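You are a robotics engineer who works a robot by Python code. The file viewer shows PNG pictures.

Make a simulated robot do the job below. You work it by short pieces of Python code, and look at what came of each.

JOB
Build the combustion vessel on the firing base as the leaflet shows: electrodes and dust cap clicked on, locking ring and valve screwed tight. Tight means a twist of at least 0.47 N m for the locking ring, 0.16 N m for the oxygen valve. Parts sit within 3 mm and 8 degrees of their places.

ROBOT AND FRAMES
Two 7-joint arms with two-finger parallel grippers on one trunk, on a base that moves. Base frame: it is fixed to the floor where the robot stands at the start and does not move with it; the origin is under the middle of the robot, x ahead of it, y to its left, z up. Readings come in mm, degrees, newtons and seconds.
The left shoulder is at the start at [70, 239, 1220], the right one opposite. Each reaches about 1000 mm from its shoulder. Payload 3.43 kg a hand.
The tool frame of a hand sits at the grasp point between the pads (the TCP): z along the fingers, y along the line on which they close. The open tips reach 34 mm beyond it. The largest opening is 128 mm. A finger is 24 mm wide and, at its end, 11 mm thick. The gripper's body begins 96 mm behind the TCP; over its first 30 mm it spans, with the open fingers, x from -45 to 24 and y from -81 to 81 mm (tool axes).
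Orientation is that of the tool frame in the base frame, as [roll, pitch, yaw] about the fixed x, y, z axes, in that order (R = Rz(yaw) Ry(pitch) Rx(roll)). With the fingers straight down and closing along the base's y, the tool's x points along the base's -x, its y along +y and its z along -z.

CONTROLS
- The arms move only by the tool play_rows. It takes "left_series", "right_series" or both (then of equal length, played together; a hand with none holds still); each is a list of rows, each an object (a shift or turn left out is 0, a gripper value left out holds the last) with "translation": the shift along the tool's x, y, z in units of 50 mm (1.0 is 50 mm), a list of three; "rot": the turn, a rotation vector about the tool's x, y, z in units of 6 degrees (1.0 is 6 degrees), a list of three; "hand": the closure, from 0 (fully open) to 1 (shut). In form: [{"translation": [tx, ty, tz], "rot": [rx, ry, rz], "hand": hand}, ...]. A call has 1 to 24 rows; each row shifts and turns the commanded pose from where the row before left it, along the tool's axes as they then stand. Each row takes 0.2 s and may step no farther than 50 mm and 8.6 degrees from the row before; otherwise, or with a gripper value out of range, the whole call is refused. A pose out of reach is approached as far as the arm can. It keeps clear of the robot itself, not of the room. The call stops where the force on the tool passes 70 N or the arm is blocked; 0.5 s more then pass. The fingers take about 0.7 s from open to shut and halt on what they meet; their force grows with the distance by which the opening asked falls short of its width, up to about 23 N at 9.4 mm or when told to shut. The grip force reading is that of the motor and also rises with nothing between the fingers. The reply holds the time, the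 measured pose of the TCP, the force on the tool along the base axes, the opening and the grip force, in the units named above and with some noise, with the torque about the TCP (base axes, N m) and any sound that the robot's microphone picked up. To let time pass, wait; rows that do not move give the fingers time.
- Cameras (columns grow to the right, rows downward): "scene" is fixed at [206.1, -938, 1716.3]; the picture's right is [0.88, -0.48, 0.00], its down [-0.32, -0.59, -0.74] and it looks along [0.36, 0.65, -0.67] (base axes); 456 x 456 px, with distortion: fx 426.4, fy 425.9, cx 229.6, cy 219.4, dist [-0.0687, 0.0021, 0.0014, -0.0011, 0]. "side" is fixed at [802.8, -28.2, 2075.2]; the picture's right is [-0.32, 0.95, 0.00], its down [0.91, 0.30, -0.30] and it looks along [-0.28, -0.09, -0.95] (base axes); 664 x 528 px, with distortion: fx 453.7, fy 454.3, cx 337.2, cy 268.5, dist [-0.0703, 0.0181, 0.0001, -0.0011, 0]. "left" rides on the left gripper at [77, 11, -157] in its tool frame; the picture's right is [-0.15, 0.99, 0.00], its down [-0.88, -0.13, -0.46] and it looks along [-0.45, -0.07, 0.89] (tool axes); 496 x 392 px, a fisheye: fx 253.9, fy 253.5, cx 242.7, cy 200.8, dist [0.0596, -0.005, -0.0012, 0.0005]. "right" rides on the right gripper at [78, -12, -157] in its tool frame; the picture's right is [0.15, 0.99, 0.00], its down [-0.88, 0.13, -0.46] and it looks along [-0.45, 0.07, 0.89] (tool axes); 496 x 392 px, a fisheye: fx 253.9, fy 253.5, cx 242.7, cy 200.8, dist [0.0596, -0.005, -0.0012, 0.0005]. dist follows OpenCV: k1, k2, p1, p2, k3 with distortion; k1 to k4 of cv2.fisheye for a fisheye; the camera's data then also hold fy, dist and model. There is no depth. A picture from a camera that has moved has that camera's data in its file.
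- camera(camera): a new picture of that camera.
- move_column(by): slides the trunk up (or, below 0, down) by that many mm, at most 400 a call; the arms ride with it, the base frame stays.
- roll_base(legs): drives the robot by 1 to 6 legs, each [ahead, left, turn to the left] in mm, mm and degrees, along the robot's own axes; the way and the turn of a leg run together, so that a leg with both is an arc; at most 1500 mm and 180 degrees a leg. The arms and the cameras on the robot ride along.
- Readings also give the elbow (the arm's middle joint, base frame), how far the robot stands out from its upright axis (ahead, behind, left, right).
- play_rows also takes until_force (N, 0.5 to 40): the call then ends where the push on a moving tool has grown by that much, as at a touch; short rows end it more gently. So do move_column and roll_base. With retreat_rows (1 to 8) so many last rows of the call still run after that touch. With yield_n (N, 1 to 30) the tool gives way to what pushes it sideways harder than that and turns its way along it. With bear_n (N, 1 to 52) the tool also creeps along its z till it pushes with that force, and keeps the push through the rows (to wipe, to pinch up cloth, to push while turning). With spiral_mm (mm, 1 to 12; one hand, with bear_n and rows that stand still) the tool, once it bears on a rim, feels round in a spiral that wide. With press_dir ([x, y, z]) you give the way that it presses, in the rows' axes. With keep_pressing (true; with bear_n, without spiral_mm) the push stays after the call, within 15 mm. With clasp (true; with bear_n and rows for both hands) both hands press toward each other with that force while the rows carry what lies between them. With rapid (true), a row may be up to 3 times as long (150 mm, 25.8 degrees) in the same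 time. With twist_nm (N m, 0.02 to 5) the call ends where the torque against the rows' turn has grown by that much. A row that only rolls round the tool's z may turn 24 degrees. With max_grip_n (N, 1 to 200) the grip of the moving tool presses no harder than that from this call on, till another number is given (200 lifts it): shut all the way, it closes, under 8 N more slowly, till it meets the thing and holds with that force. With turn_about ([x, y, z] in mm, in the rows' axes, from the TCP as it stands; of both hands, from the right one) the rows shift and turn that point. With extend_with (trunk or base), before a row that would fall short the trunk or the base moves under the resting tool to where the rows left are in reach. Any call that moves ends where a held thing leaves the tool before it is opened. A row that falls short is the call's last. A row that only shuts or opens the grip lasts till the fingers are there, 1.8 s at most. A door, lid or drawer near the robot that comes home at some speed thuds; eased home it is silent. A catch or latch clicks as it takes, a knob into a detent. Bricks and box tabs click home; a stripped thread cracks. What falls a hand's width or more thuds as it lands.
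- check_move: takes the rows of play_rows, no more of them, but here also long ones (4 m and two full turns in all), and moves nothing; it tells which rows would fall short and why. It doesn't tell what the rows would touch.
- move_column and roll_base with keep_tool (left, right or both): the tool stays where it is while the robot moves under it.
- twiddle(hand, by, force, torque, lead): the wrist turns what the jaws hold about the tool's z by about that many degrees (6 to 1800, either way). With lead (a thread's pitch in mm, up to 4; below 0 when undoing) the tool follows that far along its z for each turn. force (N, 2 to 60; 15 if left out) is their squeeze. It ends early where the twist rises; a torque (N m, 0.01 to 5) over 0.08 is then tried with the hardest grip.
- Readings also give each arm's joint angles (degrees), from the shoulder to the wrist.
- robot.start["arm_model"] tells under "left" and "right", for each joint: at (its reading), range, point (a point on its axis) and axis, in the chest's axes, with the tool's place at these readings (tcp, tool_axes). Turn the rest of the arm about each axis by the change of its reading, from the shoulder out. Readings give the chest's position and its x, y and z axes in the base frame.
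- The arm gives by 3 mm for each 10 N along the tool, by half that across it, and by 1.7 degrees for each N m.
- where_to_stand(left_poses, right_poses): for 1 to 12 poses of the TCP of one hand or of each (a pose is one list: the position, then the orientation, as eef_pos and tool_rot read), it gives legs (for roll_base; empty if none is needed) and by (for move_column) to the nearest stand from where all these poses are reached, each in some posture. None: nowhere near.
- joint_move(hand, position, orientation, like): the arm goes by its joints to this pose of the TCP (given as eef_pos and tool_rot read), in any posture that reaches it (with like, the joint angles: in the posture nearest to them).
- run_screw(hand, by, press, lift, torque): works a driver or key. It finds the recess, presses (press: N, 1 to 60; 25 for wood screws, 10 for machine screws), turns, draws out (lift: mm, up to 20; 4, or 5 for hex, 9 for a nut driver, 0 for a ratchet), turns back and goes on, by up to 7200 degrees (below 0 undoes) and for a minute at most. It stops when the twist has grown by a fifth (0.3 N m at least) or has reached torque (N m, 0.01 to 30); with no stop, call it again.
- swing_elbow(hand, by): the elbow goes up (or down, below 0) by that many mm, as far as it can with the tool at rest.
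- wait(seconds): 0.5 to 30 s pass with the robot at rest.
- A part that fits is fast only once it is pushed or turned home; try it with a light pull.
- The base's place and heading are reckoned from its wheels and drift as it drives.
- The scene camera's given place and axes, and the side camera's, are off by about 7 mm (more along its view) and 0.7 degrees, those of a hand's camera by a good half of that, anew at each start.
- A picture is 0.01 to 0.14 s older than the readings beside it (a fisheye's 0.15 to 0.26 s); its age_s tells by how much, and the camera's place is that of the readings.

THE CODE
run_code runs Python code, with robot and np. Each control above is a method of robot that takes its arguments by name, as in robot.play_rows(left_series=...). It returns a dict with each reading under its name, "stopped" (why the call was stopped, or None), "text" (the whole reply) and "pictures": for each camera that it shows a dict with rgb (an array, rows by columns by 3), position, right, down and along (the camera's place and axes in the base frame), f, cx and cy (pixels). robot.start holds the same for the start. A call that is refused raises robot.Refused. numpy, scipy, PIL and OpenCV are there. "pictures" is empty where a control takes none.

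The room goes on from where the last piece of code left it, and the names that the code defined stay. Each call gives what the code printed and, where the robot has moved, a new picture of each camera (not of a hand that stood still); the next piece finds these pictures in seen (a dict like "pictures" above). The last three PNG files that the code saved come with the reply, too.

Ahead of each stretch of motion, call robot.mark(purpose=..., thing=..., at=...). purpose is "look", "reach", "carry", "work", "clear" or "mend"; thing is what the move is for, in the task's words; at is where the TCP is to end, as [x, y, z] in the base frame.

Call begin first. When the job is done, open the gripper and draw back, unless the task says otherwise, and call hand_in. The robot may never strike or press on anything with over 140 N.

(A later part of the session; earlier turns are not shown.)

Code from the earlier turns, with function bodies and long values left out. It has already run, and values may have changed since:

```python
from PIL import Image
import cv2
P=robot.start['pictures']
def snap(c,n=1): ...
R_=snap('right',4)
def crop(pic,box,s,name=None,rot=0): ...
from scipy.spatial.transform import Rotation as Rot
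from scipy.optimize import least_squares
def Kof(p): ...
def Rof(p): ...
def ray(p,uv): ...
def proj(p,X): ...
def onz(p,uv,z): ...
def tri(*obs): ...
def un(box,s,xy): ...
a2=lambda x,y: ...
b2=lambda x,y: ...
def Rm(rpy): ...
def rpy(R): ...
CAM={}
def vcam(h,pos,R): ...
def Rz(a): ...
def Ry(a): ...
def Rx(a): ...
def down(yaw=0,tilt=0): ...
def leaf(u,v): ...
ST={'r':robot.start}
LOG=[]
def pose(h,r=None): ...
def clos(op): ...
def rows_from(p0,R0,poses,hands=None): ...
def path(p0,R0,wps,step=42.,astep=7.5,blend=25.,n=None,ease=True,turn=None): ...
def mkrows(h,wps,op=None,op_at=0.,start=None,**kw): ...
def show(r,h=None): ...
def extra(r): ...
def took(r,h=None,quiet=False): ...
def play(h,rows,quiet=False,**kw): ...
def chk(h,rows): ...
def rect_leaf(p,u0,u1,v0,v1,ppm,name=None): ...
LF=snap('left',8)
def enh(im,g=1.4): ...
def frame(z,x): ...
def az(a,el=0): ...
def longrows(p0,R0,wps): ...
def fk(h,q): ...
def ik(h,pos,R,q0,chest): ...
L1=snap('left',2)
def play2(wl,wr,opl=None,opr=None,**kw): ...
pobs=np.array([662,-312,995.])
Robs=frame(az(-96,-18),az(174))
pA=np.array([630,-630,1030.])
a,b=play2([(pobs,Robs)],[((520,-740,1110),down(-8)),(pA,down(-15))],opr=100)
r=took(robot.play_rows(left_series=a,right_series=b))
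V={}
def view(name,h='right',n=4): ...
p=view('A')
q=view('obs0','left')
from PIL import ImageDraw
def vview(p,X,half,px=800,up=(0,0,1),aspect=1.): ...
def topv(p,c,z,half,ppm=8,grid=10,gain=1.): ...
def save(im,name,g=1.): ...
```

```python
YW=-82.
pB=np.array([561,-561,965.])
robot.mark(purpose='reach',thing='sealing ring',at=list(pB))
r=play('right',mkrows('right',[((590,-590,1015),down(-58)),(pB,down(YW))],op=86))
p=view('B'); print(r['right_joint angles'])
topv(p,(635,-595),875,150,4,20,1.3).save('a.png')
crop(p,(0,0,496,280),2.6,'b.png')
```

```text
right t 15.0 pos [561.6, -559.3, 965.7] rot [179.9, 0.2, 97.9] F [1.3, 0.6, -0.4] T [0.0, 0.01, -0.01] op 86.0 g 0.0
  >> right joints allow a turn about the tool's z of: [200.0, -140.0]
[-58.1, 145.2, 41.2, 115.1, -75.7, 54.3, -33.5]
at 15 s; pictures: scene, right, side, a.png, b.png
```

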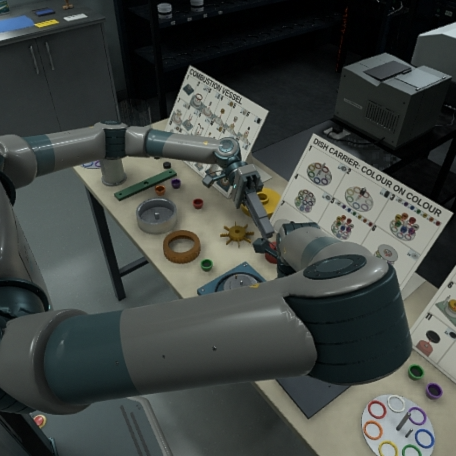

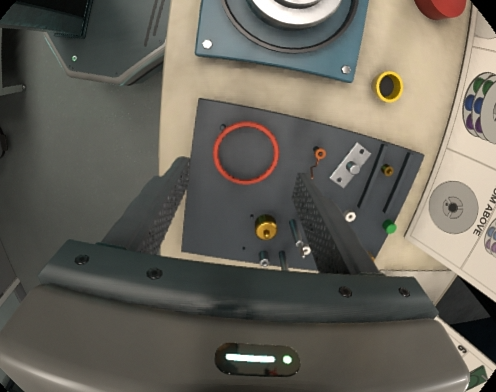

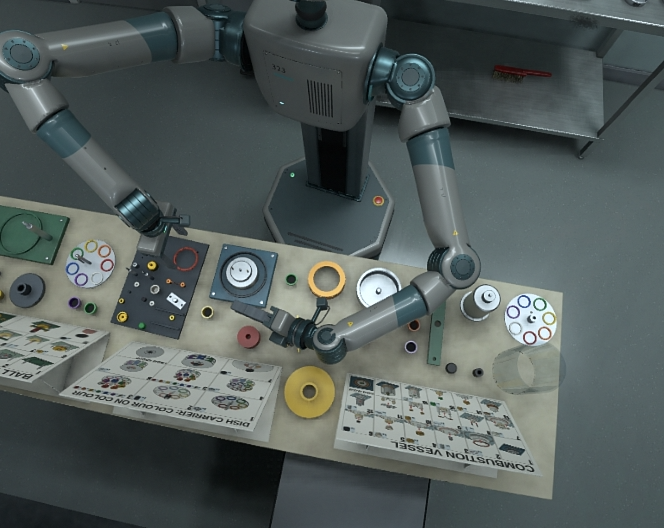

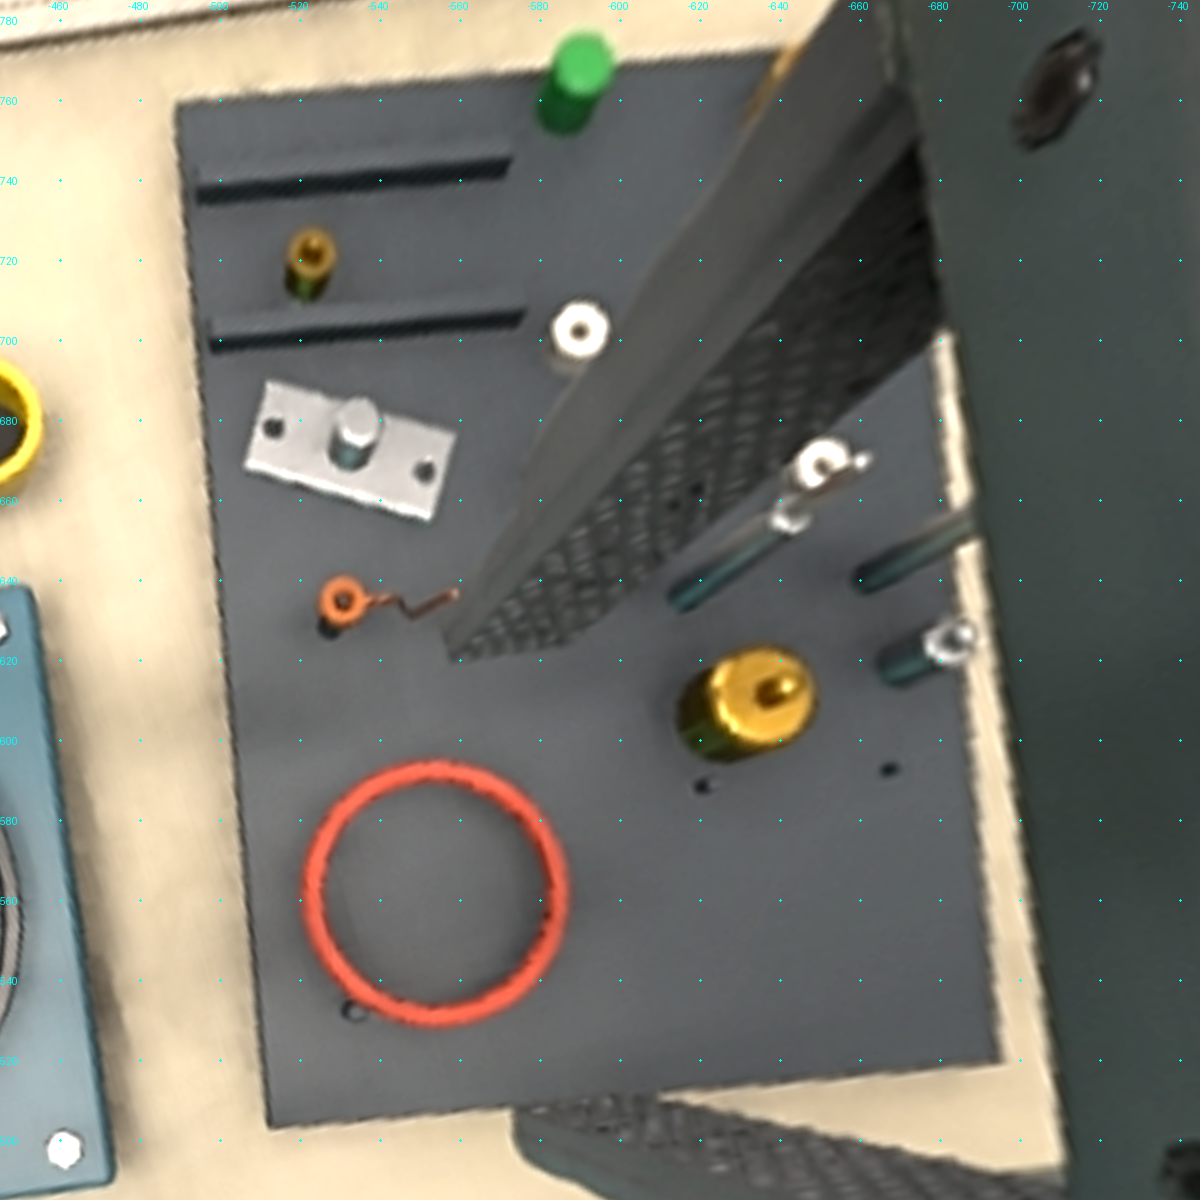

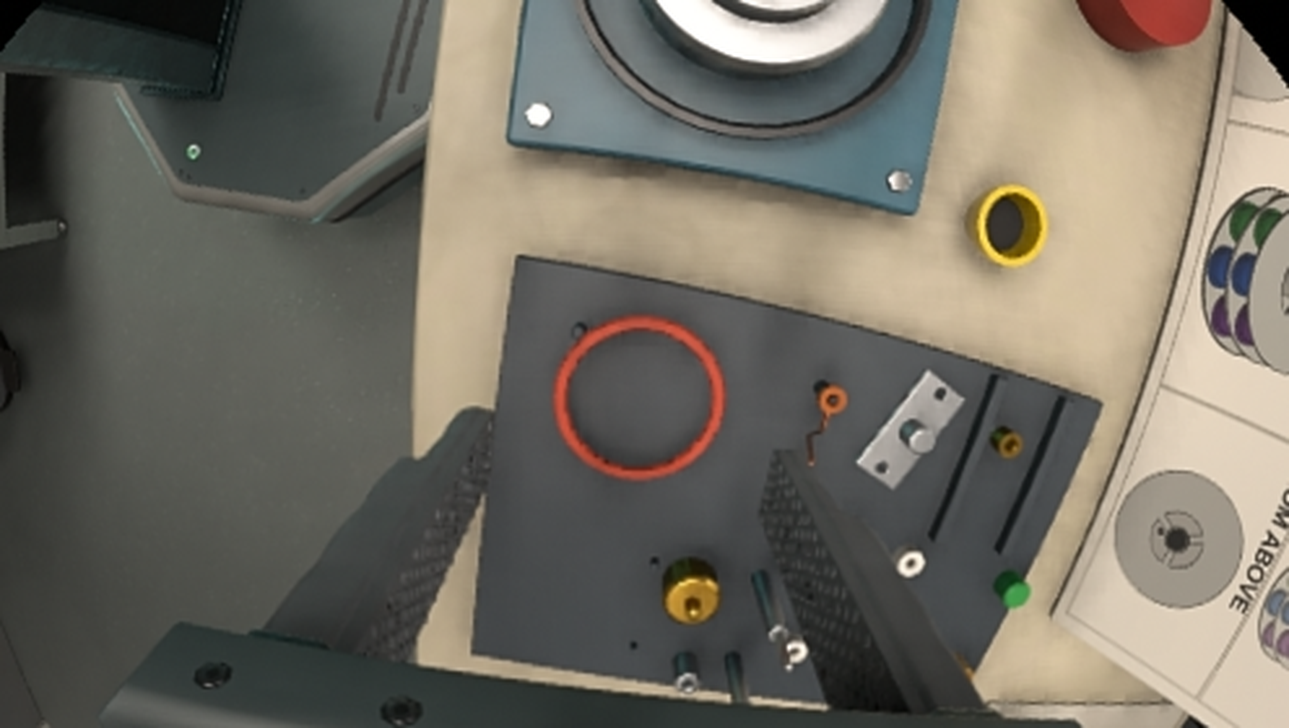

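```python
def rel(p,r,h):
    t,Rt=pose(h,r); M=Rof(p)@Rt
    return (p['position']-t)@Rt, Rot.from_matrix(CAM[h]['R'].T@M).as_rotvec(degrees=True)
print([l['time_s'] for l in LOG])
print(rel(V['A'],LOG[3],'right'),rel(V['B'],LOG[4],'right'))
print(rel(LF,LOG[0],'left'),rel(L1,LOG[1],'left'),rel(V['obs0'],LOG[3],'left'))
o2=view('obs1','left'); print(rel(o2,LOG[4],'left'), o2['position'],V['obs0']['position'],o2['along'],V['obs0']['along'])
for l in LOG[3:]: print(l['left_eef_pos'],l['left_tool_rot'],l['left_joint angles'])
print(seen['right']['position'],V['B']['position'],ST['r']['pictures'].keys())
ims=[]
for p,bx in ((R_,[(135,145,185,215),(305,165,355,235)]),(V['A'],[(150,145,200,215),(285,165,335,235)]),(V['B'],[(155,145,205,215),(280,165,330,235)])):
    for b_ in bx: ims.append(enh(np.array(crop(p,b_,8)),1.6))
Image.fromarray(np.vstack([np.hstack(ims[0::2]),np.hstack(ims[1::2])])).save('a.png')
```

```text
[2.6, 5.7, 8.4, 12.3, 15.0]
(array([  76.56,  -11.56, -156.18]), array([ 0.06,  0.05, -0.02])) (array([  77.02,  -12.99, -155.99]), array([-0.1 , -0.08, -0.08]))
(array([  77.65,   11.36, -156.98]), array([-0.15, -0.03,  0.11])) (array([  76.1 ,   12.57, -155.92]), array([0.01, 0.09, 0.03])) (array([  76.37,   11.61, -154.72]), array([0.09, 0.02, 0.16]))
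(array([  76.27,   11.62, -154.73]), array([0.08, 0.02, 0.14])) [ 604.6 -150.2 1030.9] [ 604.4 -150.5 1031. ] [ 0.36 -0.91 -0.21] [ 0.36 -0.91 -0.21]
[665.0, -308.3, 994.5] [-108.0, 0.2, 174.1] [64.2, 35.1, -70.1, 83.8, -45.3, 53.9, -164.2]
[665.1, -308.0, 994.4] [-108.0, 0.2, 174.1] [64.7, 35.2, -70.9, 83.8, -44.6, 53.5, -164.7]
[ 537.8 -484.3 1121.4] [ 537.8 -484.3 1121.4] dict_keys([])
at 15 s; pictures: a.png
```

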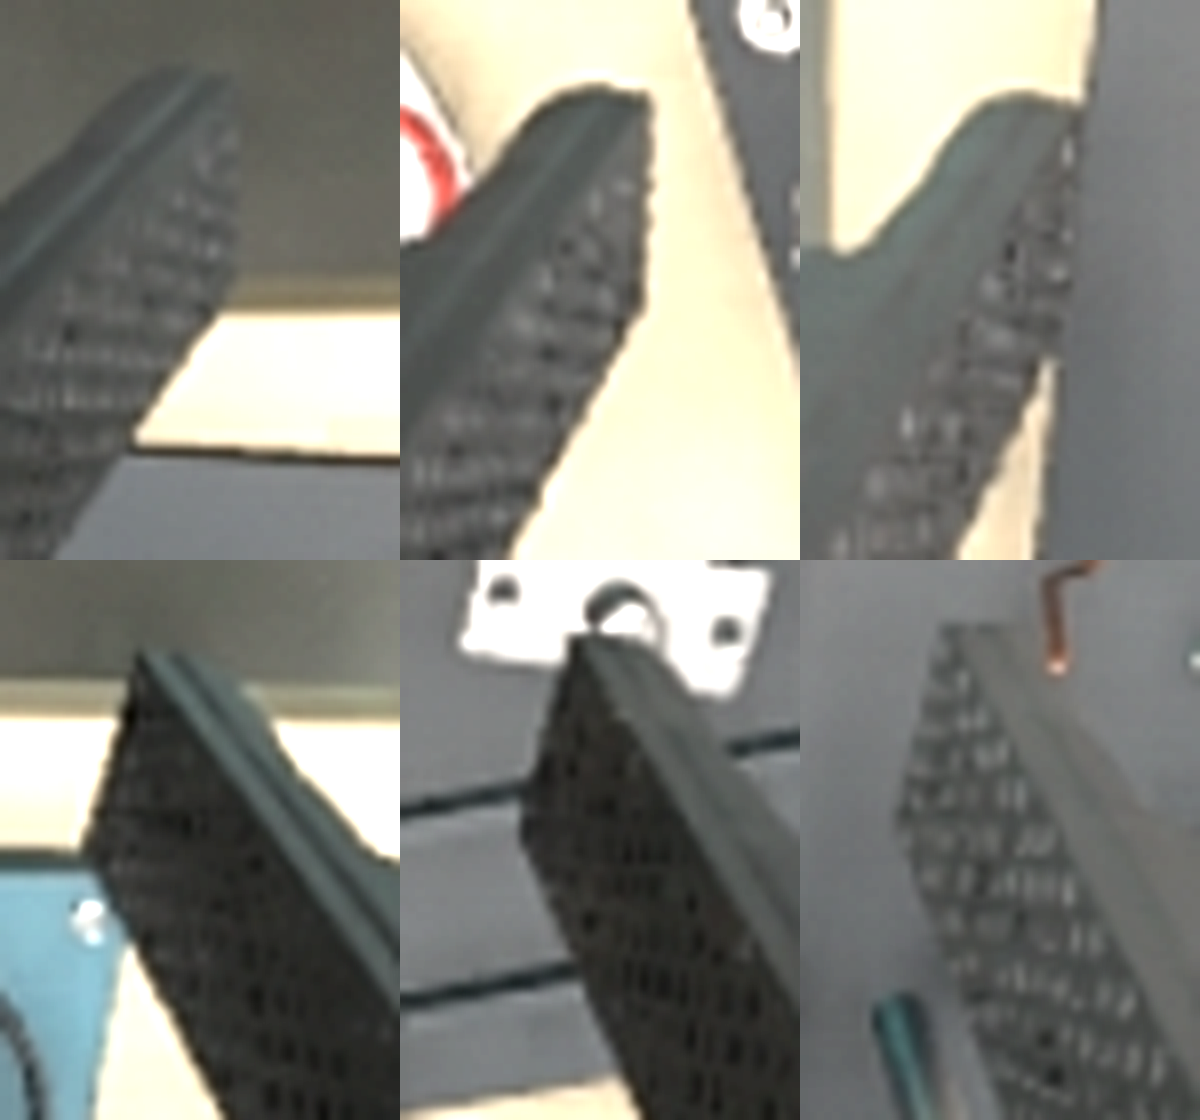

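```python
from scipy.ndimage import map_coordinates, gaussian_filter1d
def chan(p,ch):
    f=p.get('f64',p['rgb']).astype(float)
    if ch=='gray': return f.mean(2)
    if ch=='red': return f[...,0]-(f[...,1]+f[...,2])/2
    if ch=='green': return f[...,1]-(f[...,0]+f[...,2])/2
    if ch=='yel': return (f[...,0]+f[...,1])/2-f[...,2]
    if ch in 'rgb': return f[...,'rgb'.index(ch)]
def samp(im,uv): return map_coordinates(im,[uv[...,1],uv[...,0]],order=3,mode='nearest')
def circ(p,c,r,pol,ch='gray',ang=(0,360),s=2.0,it=3,fixr=False,R=np.eye(3)):
    """pol: -1 bright inside, +1 dark inside, 0 ridge. centre on the plane through c"""
    im=chan(p,ch); c=np.array(c,float); 
    angs=ang if isinstance(ang[0],(tuple,list)) else [ang]
    A=np.radians(np.concatenate([np.arange(a,b,6.) for a,b in angs])); U=np.c_[np.cos(A),np.sin(A),0*A]@R.T
    for k in range(it):
        g=np.arange(-s,s+.01,.1); X=c+U[:,None,:]*(r+g)[None,:,None]
        v=samp(im,proj(p,X.reshape(-1,3)).reshape(len(A),len(g),2))
        d=gaussian_filter1d(v,6,axis=1,mode='nearest') if pol==0 else pol*gaussian_filter1d(v,2,axis=1,order=1,mode='nearest')
        j=d.argmax(1); w=d.max(1); ok=(j>0)&(j<len(g)-1)&(w>.25*np.median(w))
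        if ok.sum()<6: return c,r,9.,None
        E=c+U*(r+g[j])[:,None]; E=E[ok]; e2=(E-c)@R[:,:2]
        f=lambda x: np.hypot(e2[:,0]-x[0],e2[:,1]-x[1])-(r if fixr else x[2])
        o=least_squares(f,[0,0,r],loss='cauchy',f_scale=.25); c=c+R[:,:2]@o.x[:2]; r=r if fixr else o.x[2]; s=max(s*.7,1.)
    return c,r,float(np.median(np.abs(o.fun))*1.48),E
def tile(p,c,r,E,half=None,px=240):
    half=half or r*1.6+3; im=topv(p,c,c[2],half,px/2/half,0); im=im.resize((px,px)); d=ImageDraw.Draw(im); k=px/2/half
    if E is not None:
        for e in E: x=(c[1]+half-e[1])*k; y=(c[0]+half-e[0])*k; d.ellipse((x-1,y-1,x+1,y+1),fill=(0,255,255))
    d.ellipse((px/2-r*k,px/2-r*k,px/2+r*k,px/2+r*k),outline=(255,0,255)); return im
def sheet(ims,name,n=5):
    w,h=ims[0].size; W=Image.new('RGB',(w*min(n,len(ims)),h*((len(ims)+n-1)//n)))
    for i,im in enumerate(ims): W.paste(im,(i%n*w,i//n*h))
    W.save(name)
OB={}  # (feature, view) -> uv
def pv(vn,px,py,z): return onz(V[vn],proj(V[vn],[635+150-(py+.5)/4,-595+150-(px+.5)/4,875]),z)
FE={'oring':(873,31,0,'red',{'A':(466,893),'B':(436,893)}),
'ins1':(874,7,-1,'gray',{'A':(613,320),'B':(580,329)}),
'ins2':(874,7,-1,'gray',{'A':(860,458),'B':(823,464)}),
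'bh1':(868,2.6,1,'gray',{'A':(310,417),'B':(273,427)}),
'bh2':(868,2.6,1,'gray',{'A':(464,461),'B':(425,471)}),
'eye1':(882,2.4,1,'r',{'A':(353,601),'B':(342,600)}),
'cap':(880,7.3,-1,'green',{'A':(608,58),'B':(584,65)}),
'snr':(875,4.3,-1,'gray',{'A':(82,1153),'B':(64,1149)}),
'valve':(884,12,-1,'r',{'A':(782,694),'B':(763,694)}),
'post':(886,6,-1,'gray',{'A':(968,639),'B':(950,641)})}
ims=[]
for k,(z,r0,pol,ch,d) in FE.items():
    for vn,xy in d.items():
        c,r_,e,E=circ(V[vn],pv(vn,*xy,z),r0,pol,ch,s=3 if pol==0 else 1.6); OB[k,vn]=proj(V[vn],c)[0]; ims.append(tile(V[vn],c,r_,E,px=200)); print(k,vn,c,round(r_,2),round(e,2))
for k,z,r0,pol,ch,d in [('ycup',878,13.5,0,'r',{'A':(377.3,168),'B':(387.5,86.5)}),('sfr',875,4.2,-1,'r',{'A':(378.5,133),'B':(345.5,69.3)})]:
    for vn,uv in d.items():
        c,r_,e,E=circ(V[vn],onz(V[vn],uv,z),r0,pol,ch,s=2.5); OB[k,vn]=proj(V[vn],c)[0]; ims.append(tile(V[vn],c,r_,E,px=200)); print(k,vn,c,round(r_,2),round(e,2))
for k,d in {'tnl':{'A':(311,1131),'B':(270,1129)},'tnr':{'A':(1061,1062),'B':(1001,1063)},'e1tip':{'A':(744,495),'B':(861,461)}}.items():
    for vn,xy in d.items(): OB[k,vn]=proj(V[vn],pv(vn,*xy,875))[0]
sheet(ims,'a.png',6)
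```

```text
oring A [ 561.67 -560.87  873.  ] 31.51 0.1
oring B [ 561.79 -554.42  873.  ] 30.93 0.19
ins1 A [ 705.14 -598.27  874.  ] 6.35 0.28
ins1 B [ 703.19 -590.65  874.  ] 6.55 0.19
ins2 A [ 670.74 -660.53  874.  ] 6.57 0.23
ins2 B [ 669.33 -651.56  874.  ] 6.23 0.33
bh1 A [ 683.07 -520.67  868.  ] 2.67 0.15
bh1 B [ 681.87 -514.23  868.  ] 2.66 0.14
bh2 A [ 671.9  -559.66  868.  ] 2.58 0.26
bh2 B [ 670.64 -553.07  868.  ] 2.72 0.14
eye1 A [ 632.86 -535.35  882.  ] 2.43 0.14
eye1 B [ 631.99 -529.62  882.  ] 2.45 0.14
cap A [ 767.42 -597.21  880.  ] 7.46 0.16
cap B [ 764.35 -588.86  880.  ] 7.25 0.15
snr A [ 496.21 -465.41  875.  ] 3.91 0.17
snr B [ 497.59 -461.04  875.  ] 3.94 0.16
valve A [ 609.29 -639.83  884.  ] 11.03 0.14
valve B [ 608.14 -630.54  884.  ] 11.18 0.33
post A [ 622.62 -684.87  886.  ] 5.56 0.17
post B [ 620.82 -673.22  886.  ] 5.35 0.35
ycup A [ 679.37 -444.72  878.  ] 14.78 0.15
ycup B [ 678.18 -439.74  878.  ] 14.38 0.15
sfr A [ 628.91 -446.32  875.  ] 4.05 0.3
sfr B [ 628.78 -442.58  875.  ] 4.06 0.39
at 15 s; pictures: a.png
```

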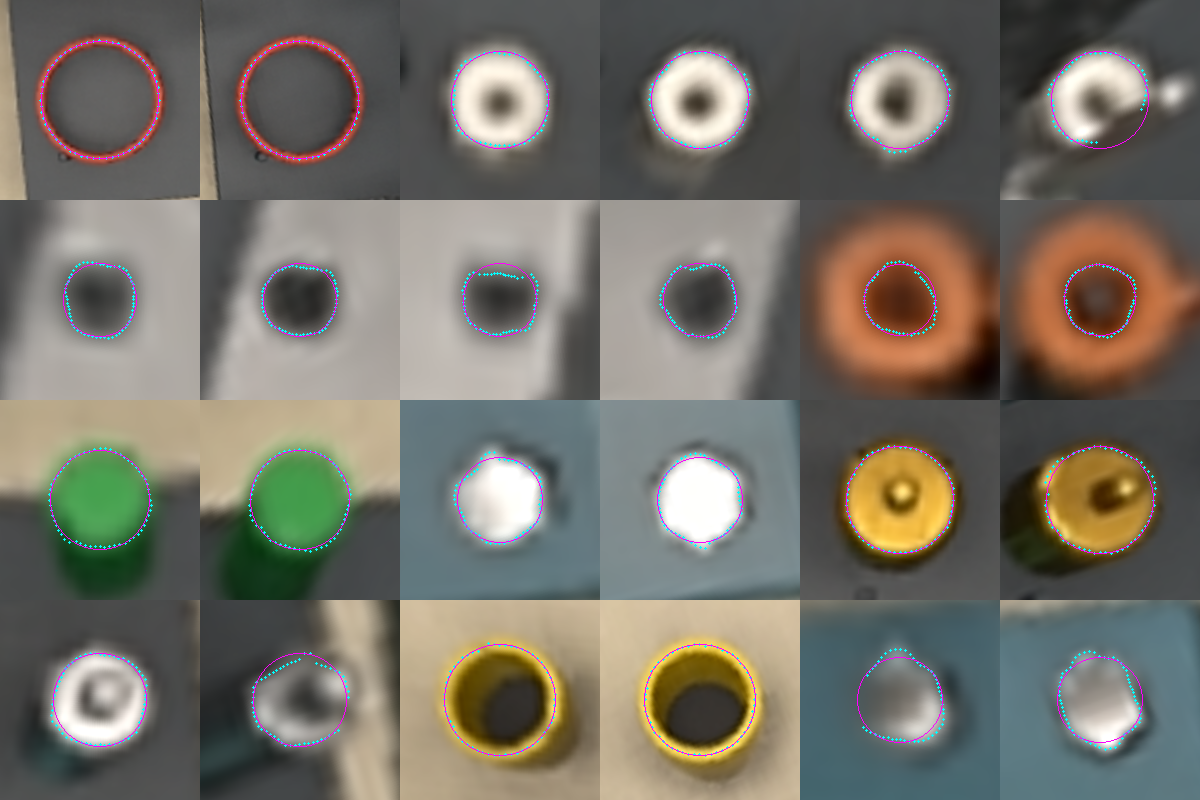

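```python
NOM={'right':{'t':np.array([77.6,-12.1,-156.8]),'R':CAM['right']['R']@Rot.from_rotvec([-.01,-.01,-.03],degrees=True).as_matrix()},'left':{'t':np.array([77.2,11.2,-156.8]),'R':CAM['left']['R']}}
def adj(p,d):
    q=dict(p); M=Rof(p); q['position']=p['position']+M.T@d[:3]; M2=Rot.from_rotvec(d[3:6],degrees=True).as_matrix()@M
    q['right'],q['down'],q['along']=M2; return q
def toolcam(h,dn=np.zeros(6)):
    p={k:P[h][k] for k in ('f','fy','cx','cy','dist','model')}; p['position']=NOM[h]['t'].copy(); p['right'],p['down'],p['along']=NOM[h]['R']; return adj(p,dn)
FO=[]
for op,b1,b2,pts in [(127.9,(135,145),(305,165),[(238,75),None,(138,90),(82,295)]),(100.2,(150,145),(285,165),[(252,93),(245,305),(170,75),(118,280)]),(86,(155,145),(280,165),[(285,103),None,(142,65),(95,270)])]:
    for xy,bx,sx,sy in zip(pts,(b1,b1,b2,b2),(1,-1,1,-1),(-1,-1,1,1)):
        if xy: FO.append(('right',op,sx,sy,un(bx,8,xy)))
SIG={}; X3={}; DEL={'right':np.zeros(6),'left':np.zeros(6)}; DN={'right':np.zeros(6),'left':np.zeros(6)}; DV={}
def ba(views=None,vs=(.2,.04),usef=True,verbose=True,VV=None):
    VV=VV or V
    ob={k:v for k,v in OB.items() if views is None or k[1] in views}
    cnt={}
    for (f,vn) in ob: cnt[f]=cnt.get(f,0)+1
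    fs=[f for f in cnt if cnt[f]>1]; ob={k:v for k,v in ob.items() if k[0] in fs}; vn_=sorted({k[1] for k in ob})
    X0=[tri(*[(VV[k[1]],v) for k,v in ob.items() if k[0]==f])[0] for f in fs]
    x0=np.r_[np.zeros(26+6*len(vn_)),np.ravel(X0)]
    byv={vn:[(fs.index(k[0]),v,SIG.get(k,SIG.get(k[0],.25)),k) for k,v in ob.items() if k[1]==vn] for vn in vn_}
    def f(x,det=False):
        d={'right':x[:6],'left':x[6:12]}; dn={'right':x[12:18],'left':x[18:24]}; fz,fw=x[24:26]; dv=x[26:26+6*len(vn_)].reshape(-1,6); X=x[26+6*len(vn_):].reshape(-1,3)
        res=[]; info={}
        for i,vn in enumerate(vn_):
            c=adj(adj(VV[vn],dv[i]),d[VV[vn]['hand']]); L_=byv[vn]; e=proj(c,X[[l[0] for l in L_]])-np.array([l[1] for l in L_])
            res.append((e/np.array([l[2] for l in L_])[:,None]).ravel())
            for l,ee in zip(L_,e): info[l[3]]=ee
        if usef:
            for i,(h,op,sx,sy,uv) in enumerate(FO):
                e=proj(adj(toolcam(h,dn[h]),d[h]),[sx*(12+fw),sy*op/2,34+fz])[0]-uv; res.append(e/.5); info['F',i]=e
        pr=[np.r_[d[h][:3]/3,d[h][3:]/.35,dn[h][:3]/.4,dn[h][3:]/.06] for h in d]+[[fz/.5,fw/.5],(dv/np.array([vs[0]]*3+[vs[1]]*3)).ravel()]
        if det: return info,d,dn,dv,X,(fz,fw)
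        r_=np.concatenate(res); r_=np.sign(r_)*np.sqrt(2*4*(np.sqrt(1+r_**2/4)-1))
        return np.concatenate([r_]+pr)
    o=least_squares(f,x0,x_scale='jac'); info,d,dn,dv,X,ff=f(o.x,True)
    cov=np.linalg.inv(o.jac.T@o.jac); sd=np.sqrt(np.diag(cov))
    for h in d: DEL[h]=d[h].copy(); DN[h]=dn[h].copy()
    for i,vn in enumerate(vn_): DV[vn]=dv[i].copy()
    for i,k in enumerate(fs): X3[k]=X[i].copy()
    print('cost',round(o.cost,1),'n',len(ob),'right',d['right'],'sd',sd[:6],'left',d['left'],'finger',np.round(ff,2))
    if verbose:
        for i,vn in enumerate(vn_): print(vn,dv[i])
        for i,k in enumerate(fs): print(k,X[i],'sd',sd[26+6*len(vn_)+3*i:][:3],{kk[1]:np.round(v,1).tolist() for kk,v in info.items() if kk[0]==k and np.abs(v).max()>.35})
        print('fingers',[np.round(v,1).tolist() for kk,v in info.items() if kk[0]=='F'])
    return o
def cv_(vn): return adj(adj(V[vn],DV.get(vn,np.zeros(6))),DEL[V[vn]['hand']])
SIG.update({'oring':.1,'tnl':.4,'tnr':.4,'e1tip':.5,'post':.5,'sfr':.4,('ins2','B'):.6,'valve':.4})
o=ba()
print(adj(toolcam('right',DN['right']),DEL['right'])['position'])
```

```text
cost 7.1 n 30 right [ 0.61  1.38  2.78 -0.12  0.07  0.16] sd [0.93 0.91 0.77 0.19 0.21 0.14] left [ 0.  0.  0. -0.  0.  0.] finger [-0.05 -0.34]
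A [-0.06 -0.06  0.08 -0.01  0.02 -0.01]
B [ 0.04  0.01 -0.11  0.   -0.02  0.02]
oring [ 563.66 -559.32  860.01] sd [0.43 0.44 1.63] {}
ins1 [ 713.03 -597.68  858.54] sd [0.9  0.66 2.06] {}
ins2 [ 678.02 -662.72  857.35] sd [1.   0.94 2.62] {}
bh1 [ 689.66 -517.17  853.32] sd [0.81 0.5  2.14] {}
bh2 [ 677.82 -557.79  853.81] sd [0.72 0.51 2.04] {}
eye1 [ 636.83 -533.08  869.98] sd [0.54 0.43 1.86] {}
cap [ 779.   -596.35  863.06] sd [1.33 0.76 2.22] {}
snr [ 496.65 -462.18  865.07] sd [0.8  0.69 2.34] {}
valve [ 613.69 -641.23  867.17] sd [0.64 0.85 2.07] {}
post [ 628.52 -689.21  865.84] sd [0.86 1.3  2.5 ] {}
ycup [ 685.01 -439.22  865.09] sd [0.94 0.75 2.28] {}
sfr [ 632.03 -442.95  865.76] sd [0.87 0.86 2.72] {}
tnl [ 500.29 -516.98  851.97] sd [0.79 0.59 2.39] {}
tnr [ 518.55 -718.21  848.49] sd [0.89 1.38 2.37] {}
e1tip [ 646.84 -629.7   918.01] sd [0.77 0.77 1.78] {}
fingers [[0.2, 0.2], [0.0, 0.6], [-0.4, 0.0], [0.4, -0.0], [-0.2, 0.5], [0.2, -0.1], [-0.2, -0.2], [0.1, -0.2], [0.3, -0.2], [-0.3, -0.1]]
[  74.94  -11.   -154.93]
at 15 s; pictures: none, as the robot has not moved
```

```python
cA=cv_('A'); cO=cv_('obs1')
topv(cA,(555,-385),905,95,6,20,1.0).save('a.png')
vo=vview(cO,(570,-430,885),110,1300,aspect=.6); save(vo,'b.png',1.5)
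vr=vview(cO,(564,-559,860),50,1000,aspect=.5); save(vr,'c.png',1.8)
```

```text
at 15 s; pictures: a.png, b.png, c.png
```

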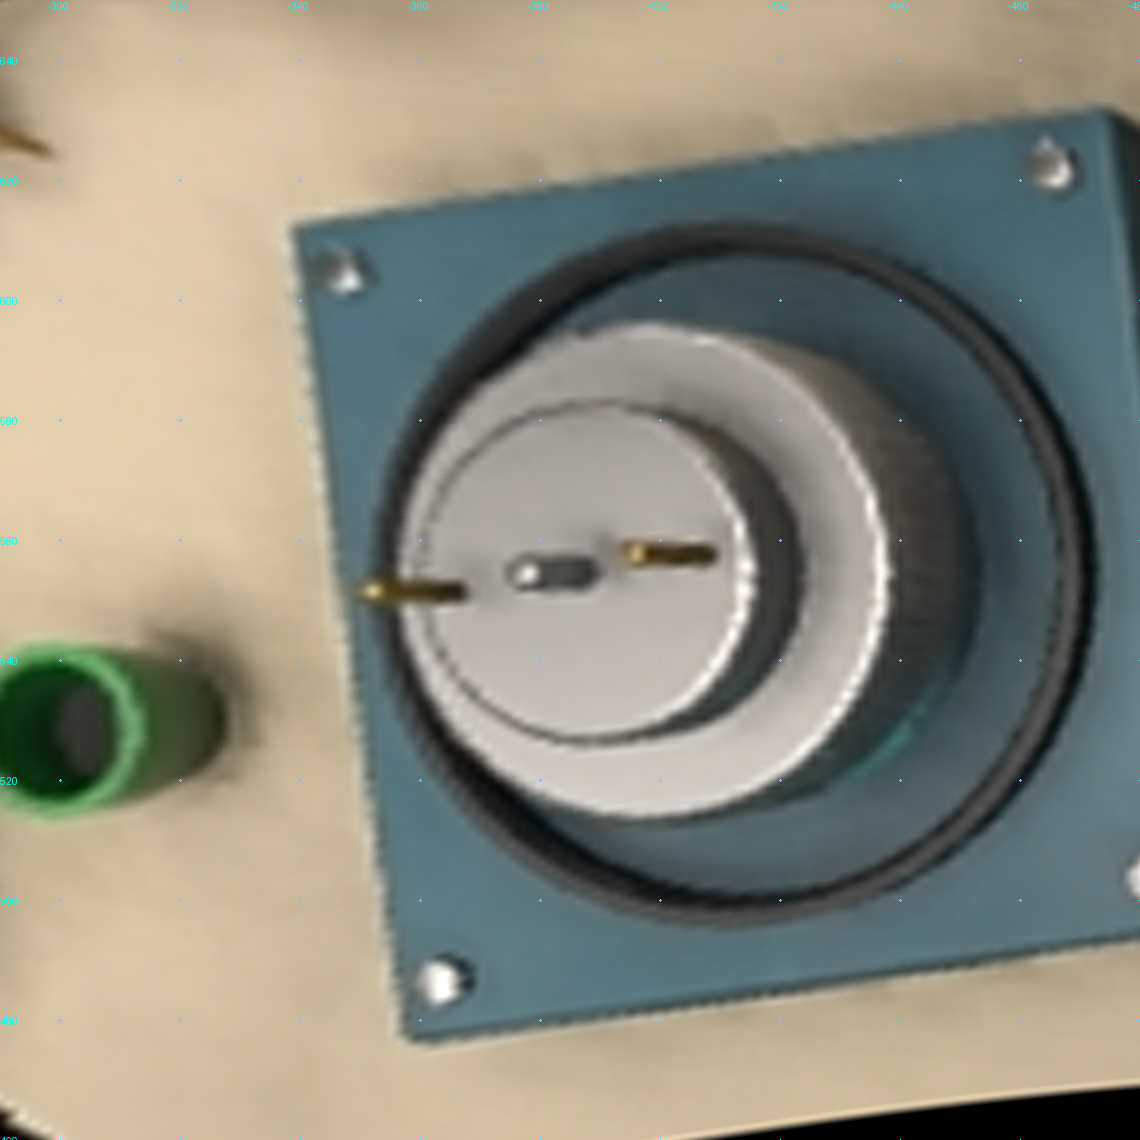

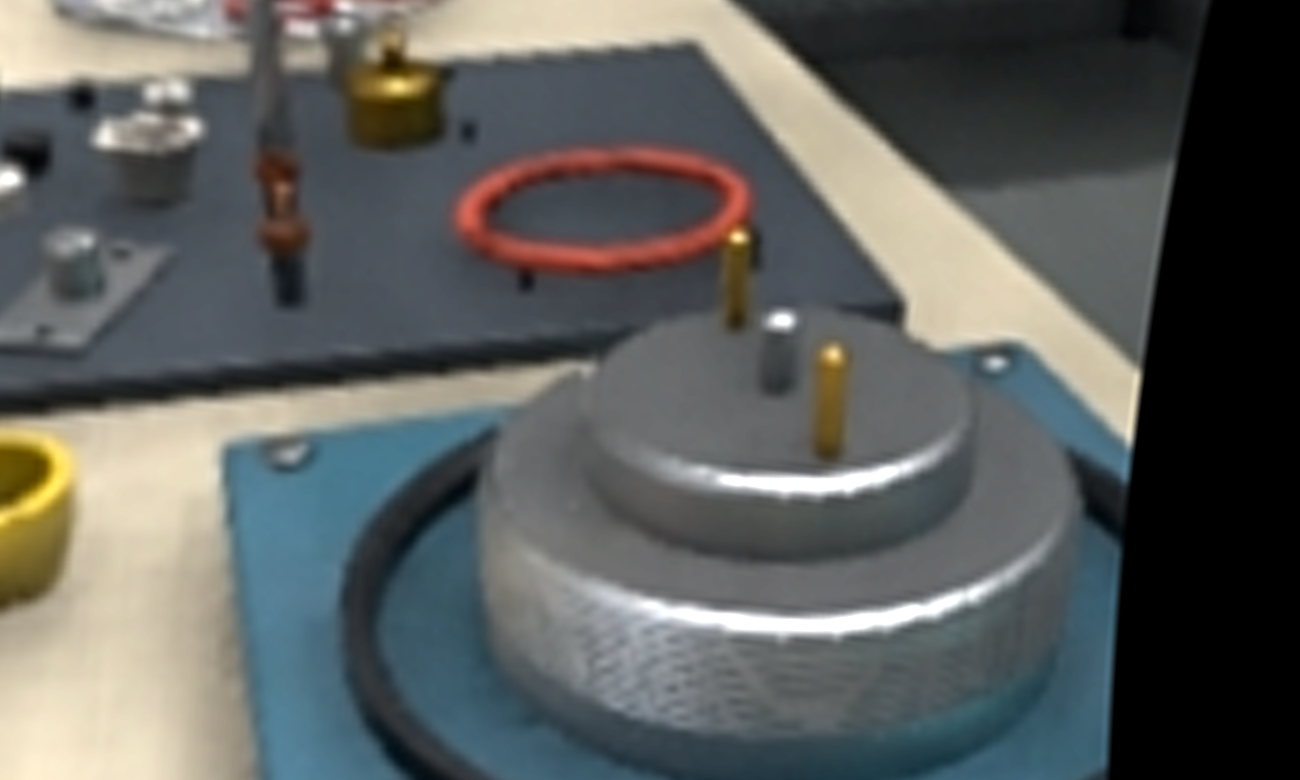

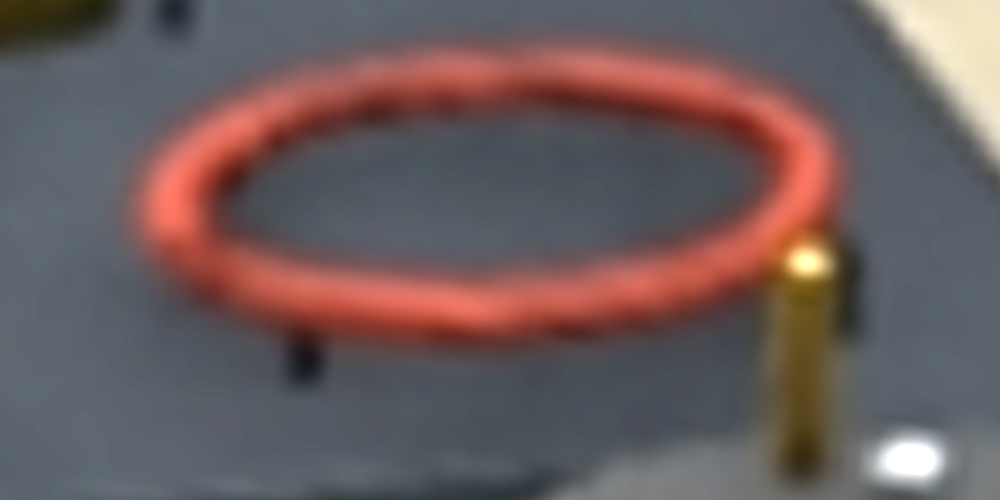

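```python
def vv2uv(v,xy): return proj(v['src'],v['position']+100*ray(v,xy)[0])[0]
def top2uv(p,c,z,half,ppm,xy): return proj(p,[c[0]+half-(xy[1]+.5)/ppm,c[1]+half-(xy[0]+.5)/ppm,z])[0]
for k,xy in {'pRt':(632,552),'pRb':(708,555),'pCt':(524,573),'pCb':(584,573),'pLt':(372,590),'pLb':(456,592),'sfl':(343,272),'snl':(443,982)}.items(): OB[k,'A']=top2uv(cA,(555,-385),905,95,6,xy)
for k,xy in {'pRt':(737,239),'pRb':(736,323),'pCt':(780,322),'pCb':(778,386),'pLt':(833,355),'pLb':(828,452),'snr':(993,358),'sfr':(288,452),'tnl':(905,297),'tnr':(697,43),'bh1':(41,329),'bh2':(122,252)}.items(): OB[k,'obs1']=vv2uv(vo,xy); SIG[k,'obs1']=.5
for k in ('pRt','pRb','pCt','pCb','pLt','pLb','sfl','snl'): SIG[k]=.5
OB['sfl','obs1']=np.array([373.7,100.3])
c,r_,e,E=circ(cO,onz(cO,vv2uv(vr,(490,190)),860),32,0,'red',s=6); print(c,r_,e); OB['oring','obs1']=vv2uv(vr,(490,191)); SIG['oring','obs1']=.3
OB['oring','obs1']=proj(cO,c)[0]
o=ba()
for vn in ('A','B','obs1'):
    c,r_,e,E=circ(cv_(vn),X3['oring'],32,0,'red',s=4); print(vn,c,r_,e)
```

```text
[ 563.33 -575.88  860.  ] 31.977075224269257 0.8498754065206598
cost 13.6 n 51 right [ 1.    1.25  2.78 -0.06  0.12  0.09] sd [0.82 0.8  0.75 0.17 0.18 0.13] left [ 1.33 -0.39 -4.54  0.13 -0.47 -0.05] finger [-0.06 -0.32]
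A [-0.04 -0.12  0.12 -0.02  0.03 -0.01]
B [ 0.06  0.07 -0.14  0.01 -0.03  0.01]
obs1 [ 0.01 -0.   -0.02  0.   -0.01 -0.  ]
oring [ 563.9  -559.26  860.99] sd [0.42 0.41 1.39] {}
ins1 [ 712.71 -597.72  859.61] sd [0.83 0.59 1.81] {}
ins2 [ 677.69 -662.48  858.51] sd [0.96 0.83 2.45] {}
bh1 [ 689.03 -517.51  855.26] sd [0.64 0.47 1.64] {}
bh2 [ 677.43 -557.89  855.29] sd [0.6  0.47 1.63] {'obs1': [0.1, 0.4]}
eye1 [ 636.85 -533.21  870.92] sd [0.52 0.41 1.63] {}
cap [ 778.48 -596.5   864.1 ] sd [1.21 0.68 1.94] {}
snr [ 497.21 -462.28  865.6 ] sd [0.67 0.57 1.56] {}
valve [ 613.62 -640.96  868.24] sd [0.62 0.79 1.93] {}
post [ 628.32 -688.78  867.  ] sd [0.84 1.21 2.37] {}
ycup [ 684.97 -439.76  866.03] sd [0.86 0.69 1.96] {}
sfr [ 632.68 -442.79  864.69] sd [0.58 0.62 1.57] {'obs1': [-0.3, 0.5]}
tnl [ 500.84 -517.    853.33] sd [0.68 0.56 1.64] {}
tnr [ 518.79 -717.27  850.26] sd [0.79 1.2  1.95] {}
e1tip [ 646.68 -629.5   918.84] sd [0.76 0.74 1.68] {}
pRt [ 558.21 -405.5   917.78] sd [0.68 0.97 1.39] {}
pRb [ 557.88 -406.51  903.1 ] sd [0.68 0.95 1.44] {}
pCt [ 555.09 -384.74  913.54] sd [0.71 1.02 1.42] {}
pCb [ 554.97 -385.47  902.77] sd [0.71 1.01 1.46] {}
pLt [ 552.03 -364.48  918.17] sd [0.74 1.09 1.43] {}
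pLb [ 551.84 -364.49  903.31] sd [0.74 1.07 1.48] {}
sfl [ 613.35 -307.93  864.52] sd [0.84 1.22 1.76] {'A': [-0.1, 0.6]}
fingers [[0.1, 0.3], [0.0, 0.5], [-0.3, -0.0], [0.3, 0.0], [-0.2, 0.6], [0.2, -0.2], [-0.2, -0.3], [0.0, -0.1], [0.3, -0.3], [-0.3, -0.1]]
A [ 563.85 -559.28  860.99] 32.46928271759613 0.08560290766790274
B [ 563.9  -559.25  860.99] 32.18895651216722 0.2198001118625767
obs1 [ 563.89 -559.45  860.99] 30.774051542605623 0.5769099829052367
at 15 s; pictures: none, as the robot has not moved
```

```python
def toolpose(p):
    h=p['hand']; n=toolcam(h,DN[h]); R=Rof(p).T@Rof(n); return p['position']-R@n['position'],R
CUR={}
def look(name,h='right',n=3):
    p=view(name,h,n); CUR[h]=(toolpose(p),ST['r']['time_s']); p['read']=pose(h); p['op']=ST['r'][h+'_opening']; return cv_(name)
V['A']['read']=pose('right',LOG[3]); V['B']['read']=pose('right',LOG[4]); V['obs1']['read']=pose('left',LOG[4])
def now(h):
    if h not in CUR or CUR[h][1]!=ST['r']['time_s']:
        p=dict(robot.camera(camera=h)['pictures'][h]); p['hand']=h; CUR[h]=(toolpose(p),ST['r']['time_s'])
    return CUR[h][0]
def where(h='right'):
    p,R=now(h); e=Rot.from_matrix(R@down(0).T).as_euler('xyz',degrees=True); print(h,'TCP by camera',p,'tilt/yaw',e,'reading-cam',pose(h)[0]-p); return p,R
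def go(h,wps,op=None,op_at=0.,pk={},**kw):
    r=play(h,mkrows(h,wps,op=op,op_at=op_at,start=now(h),**pk),**kw); where(h); return r
where()
g=np.array([563.9,-559.3,891.5])
robot.mark(purpose='reach',thing='sealing ring',at=list(g))
r=go('right',[(g,down(YW))],op=82,pk=dict(step=25))
c=look('C'); o_=look('obs2','left')
vr=vview(o_,(564,-559,870),70,1100,aspect=.6); save(vr,'a.png',1.8)
crop(V['C'],(140,100,360,280),5,'b.png')
```

```text
right TCP by camera [ 560.48 -559.59  964.8 ] tilt/yaw [  0.02  -0.12 -82.15] reading-cam [1.12 0.29 0.9 ]
right t 16.7 pos [565.4, -563.3, 892.9] rot [179.8, -0.5, 97.9] F [-0.5, 0.2, 0.2] T [0.01, -0.01, 0.0] op 82.0 g 0.0
  >> right joints allow a turn about the tool's z of: [0.0, 0.0]
right TCP by camera [ 565.39 -562.7   891.97] tilt/yaw [  0.     0.35 -82.05] reading-cam [ 0.01 -0.6   0.93]
at 17 s; pictures: scene, right, side, a.png, b.png
```

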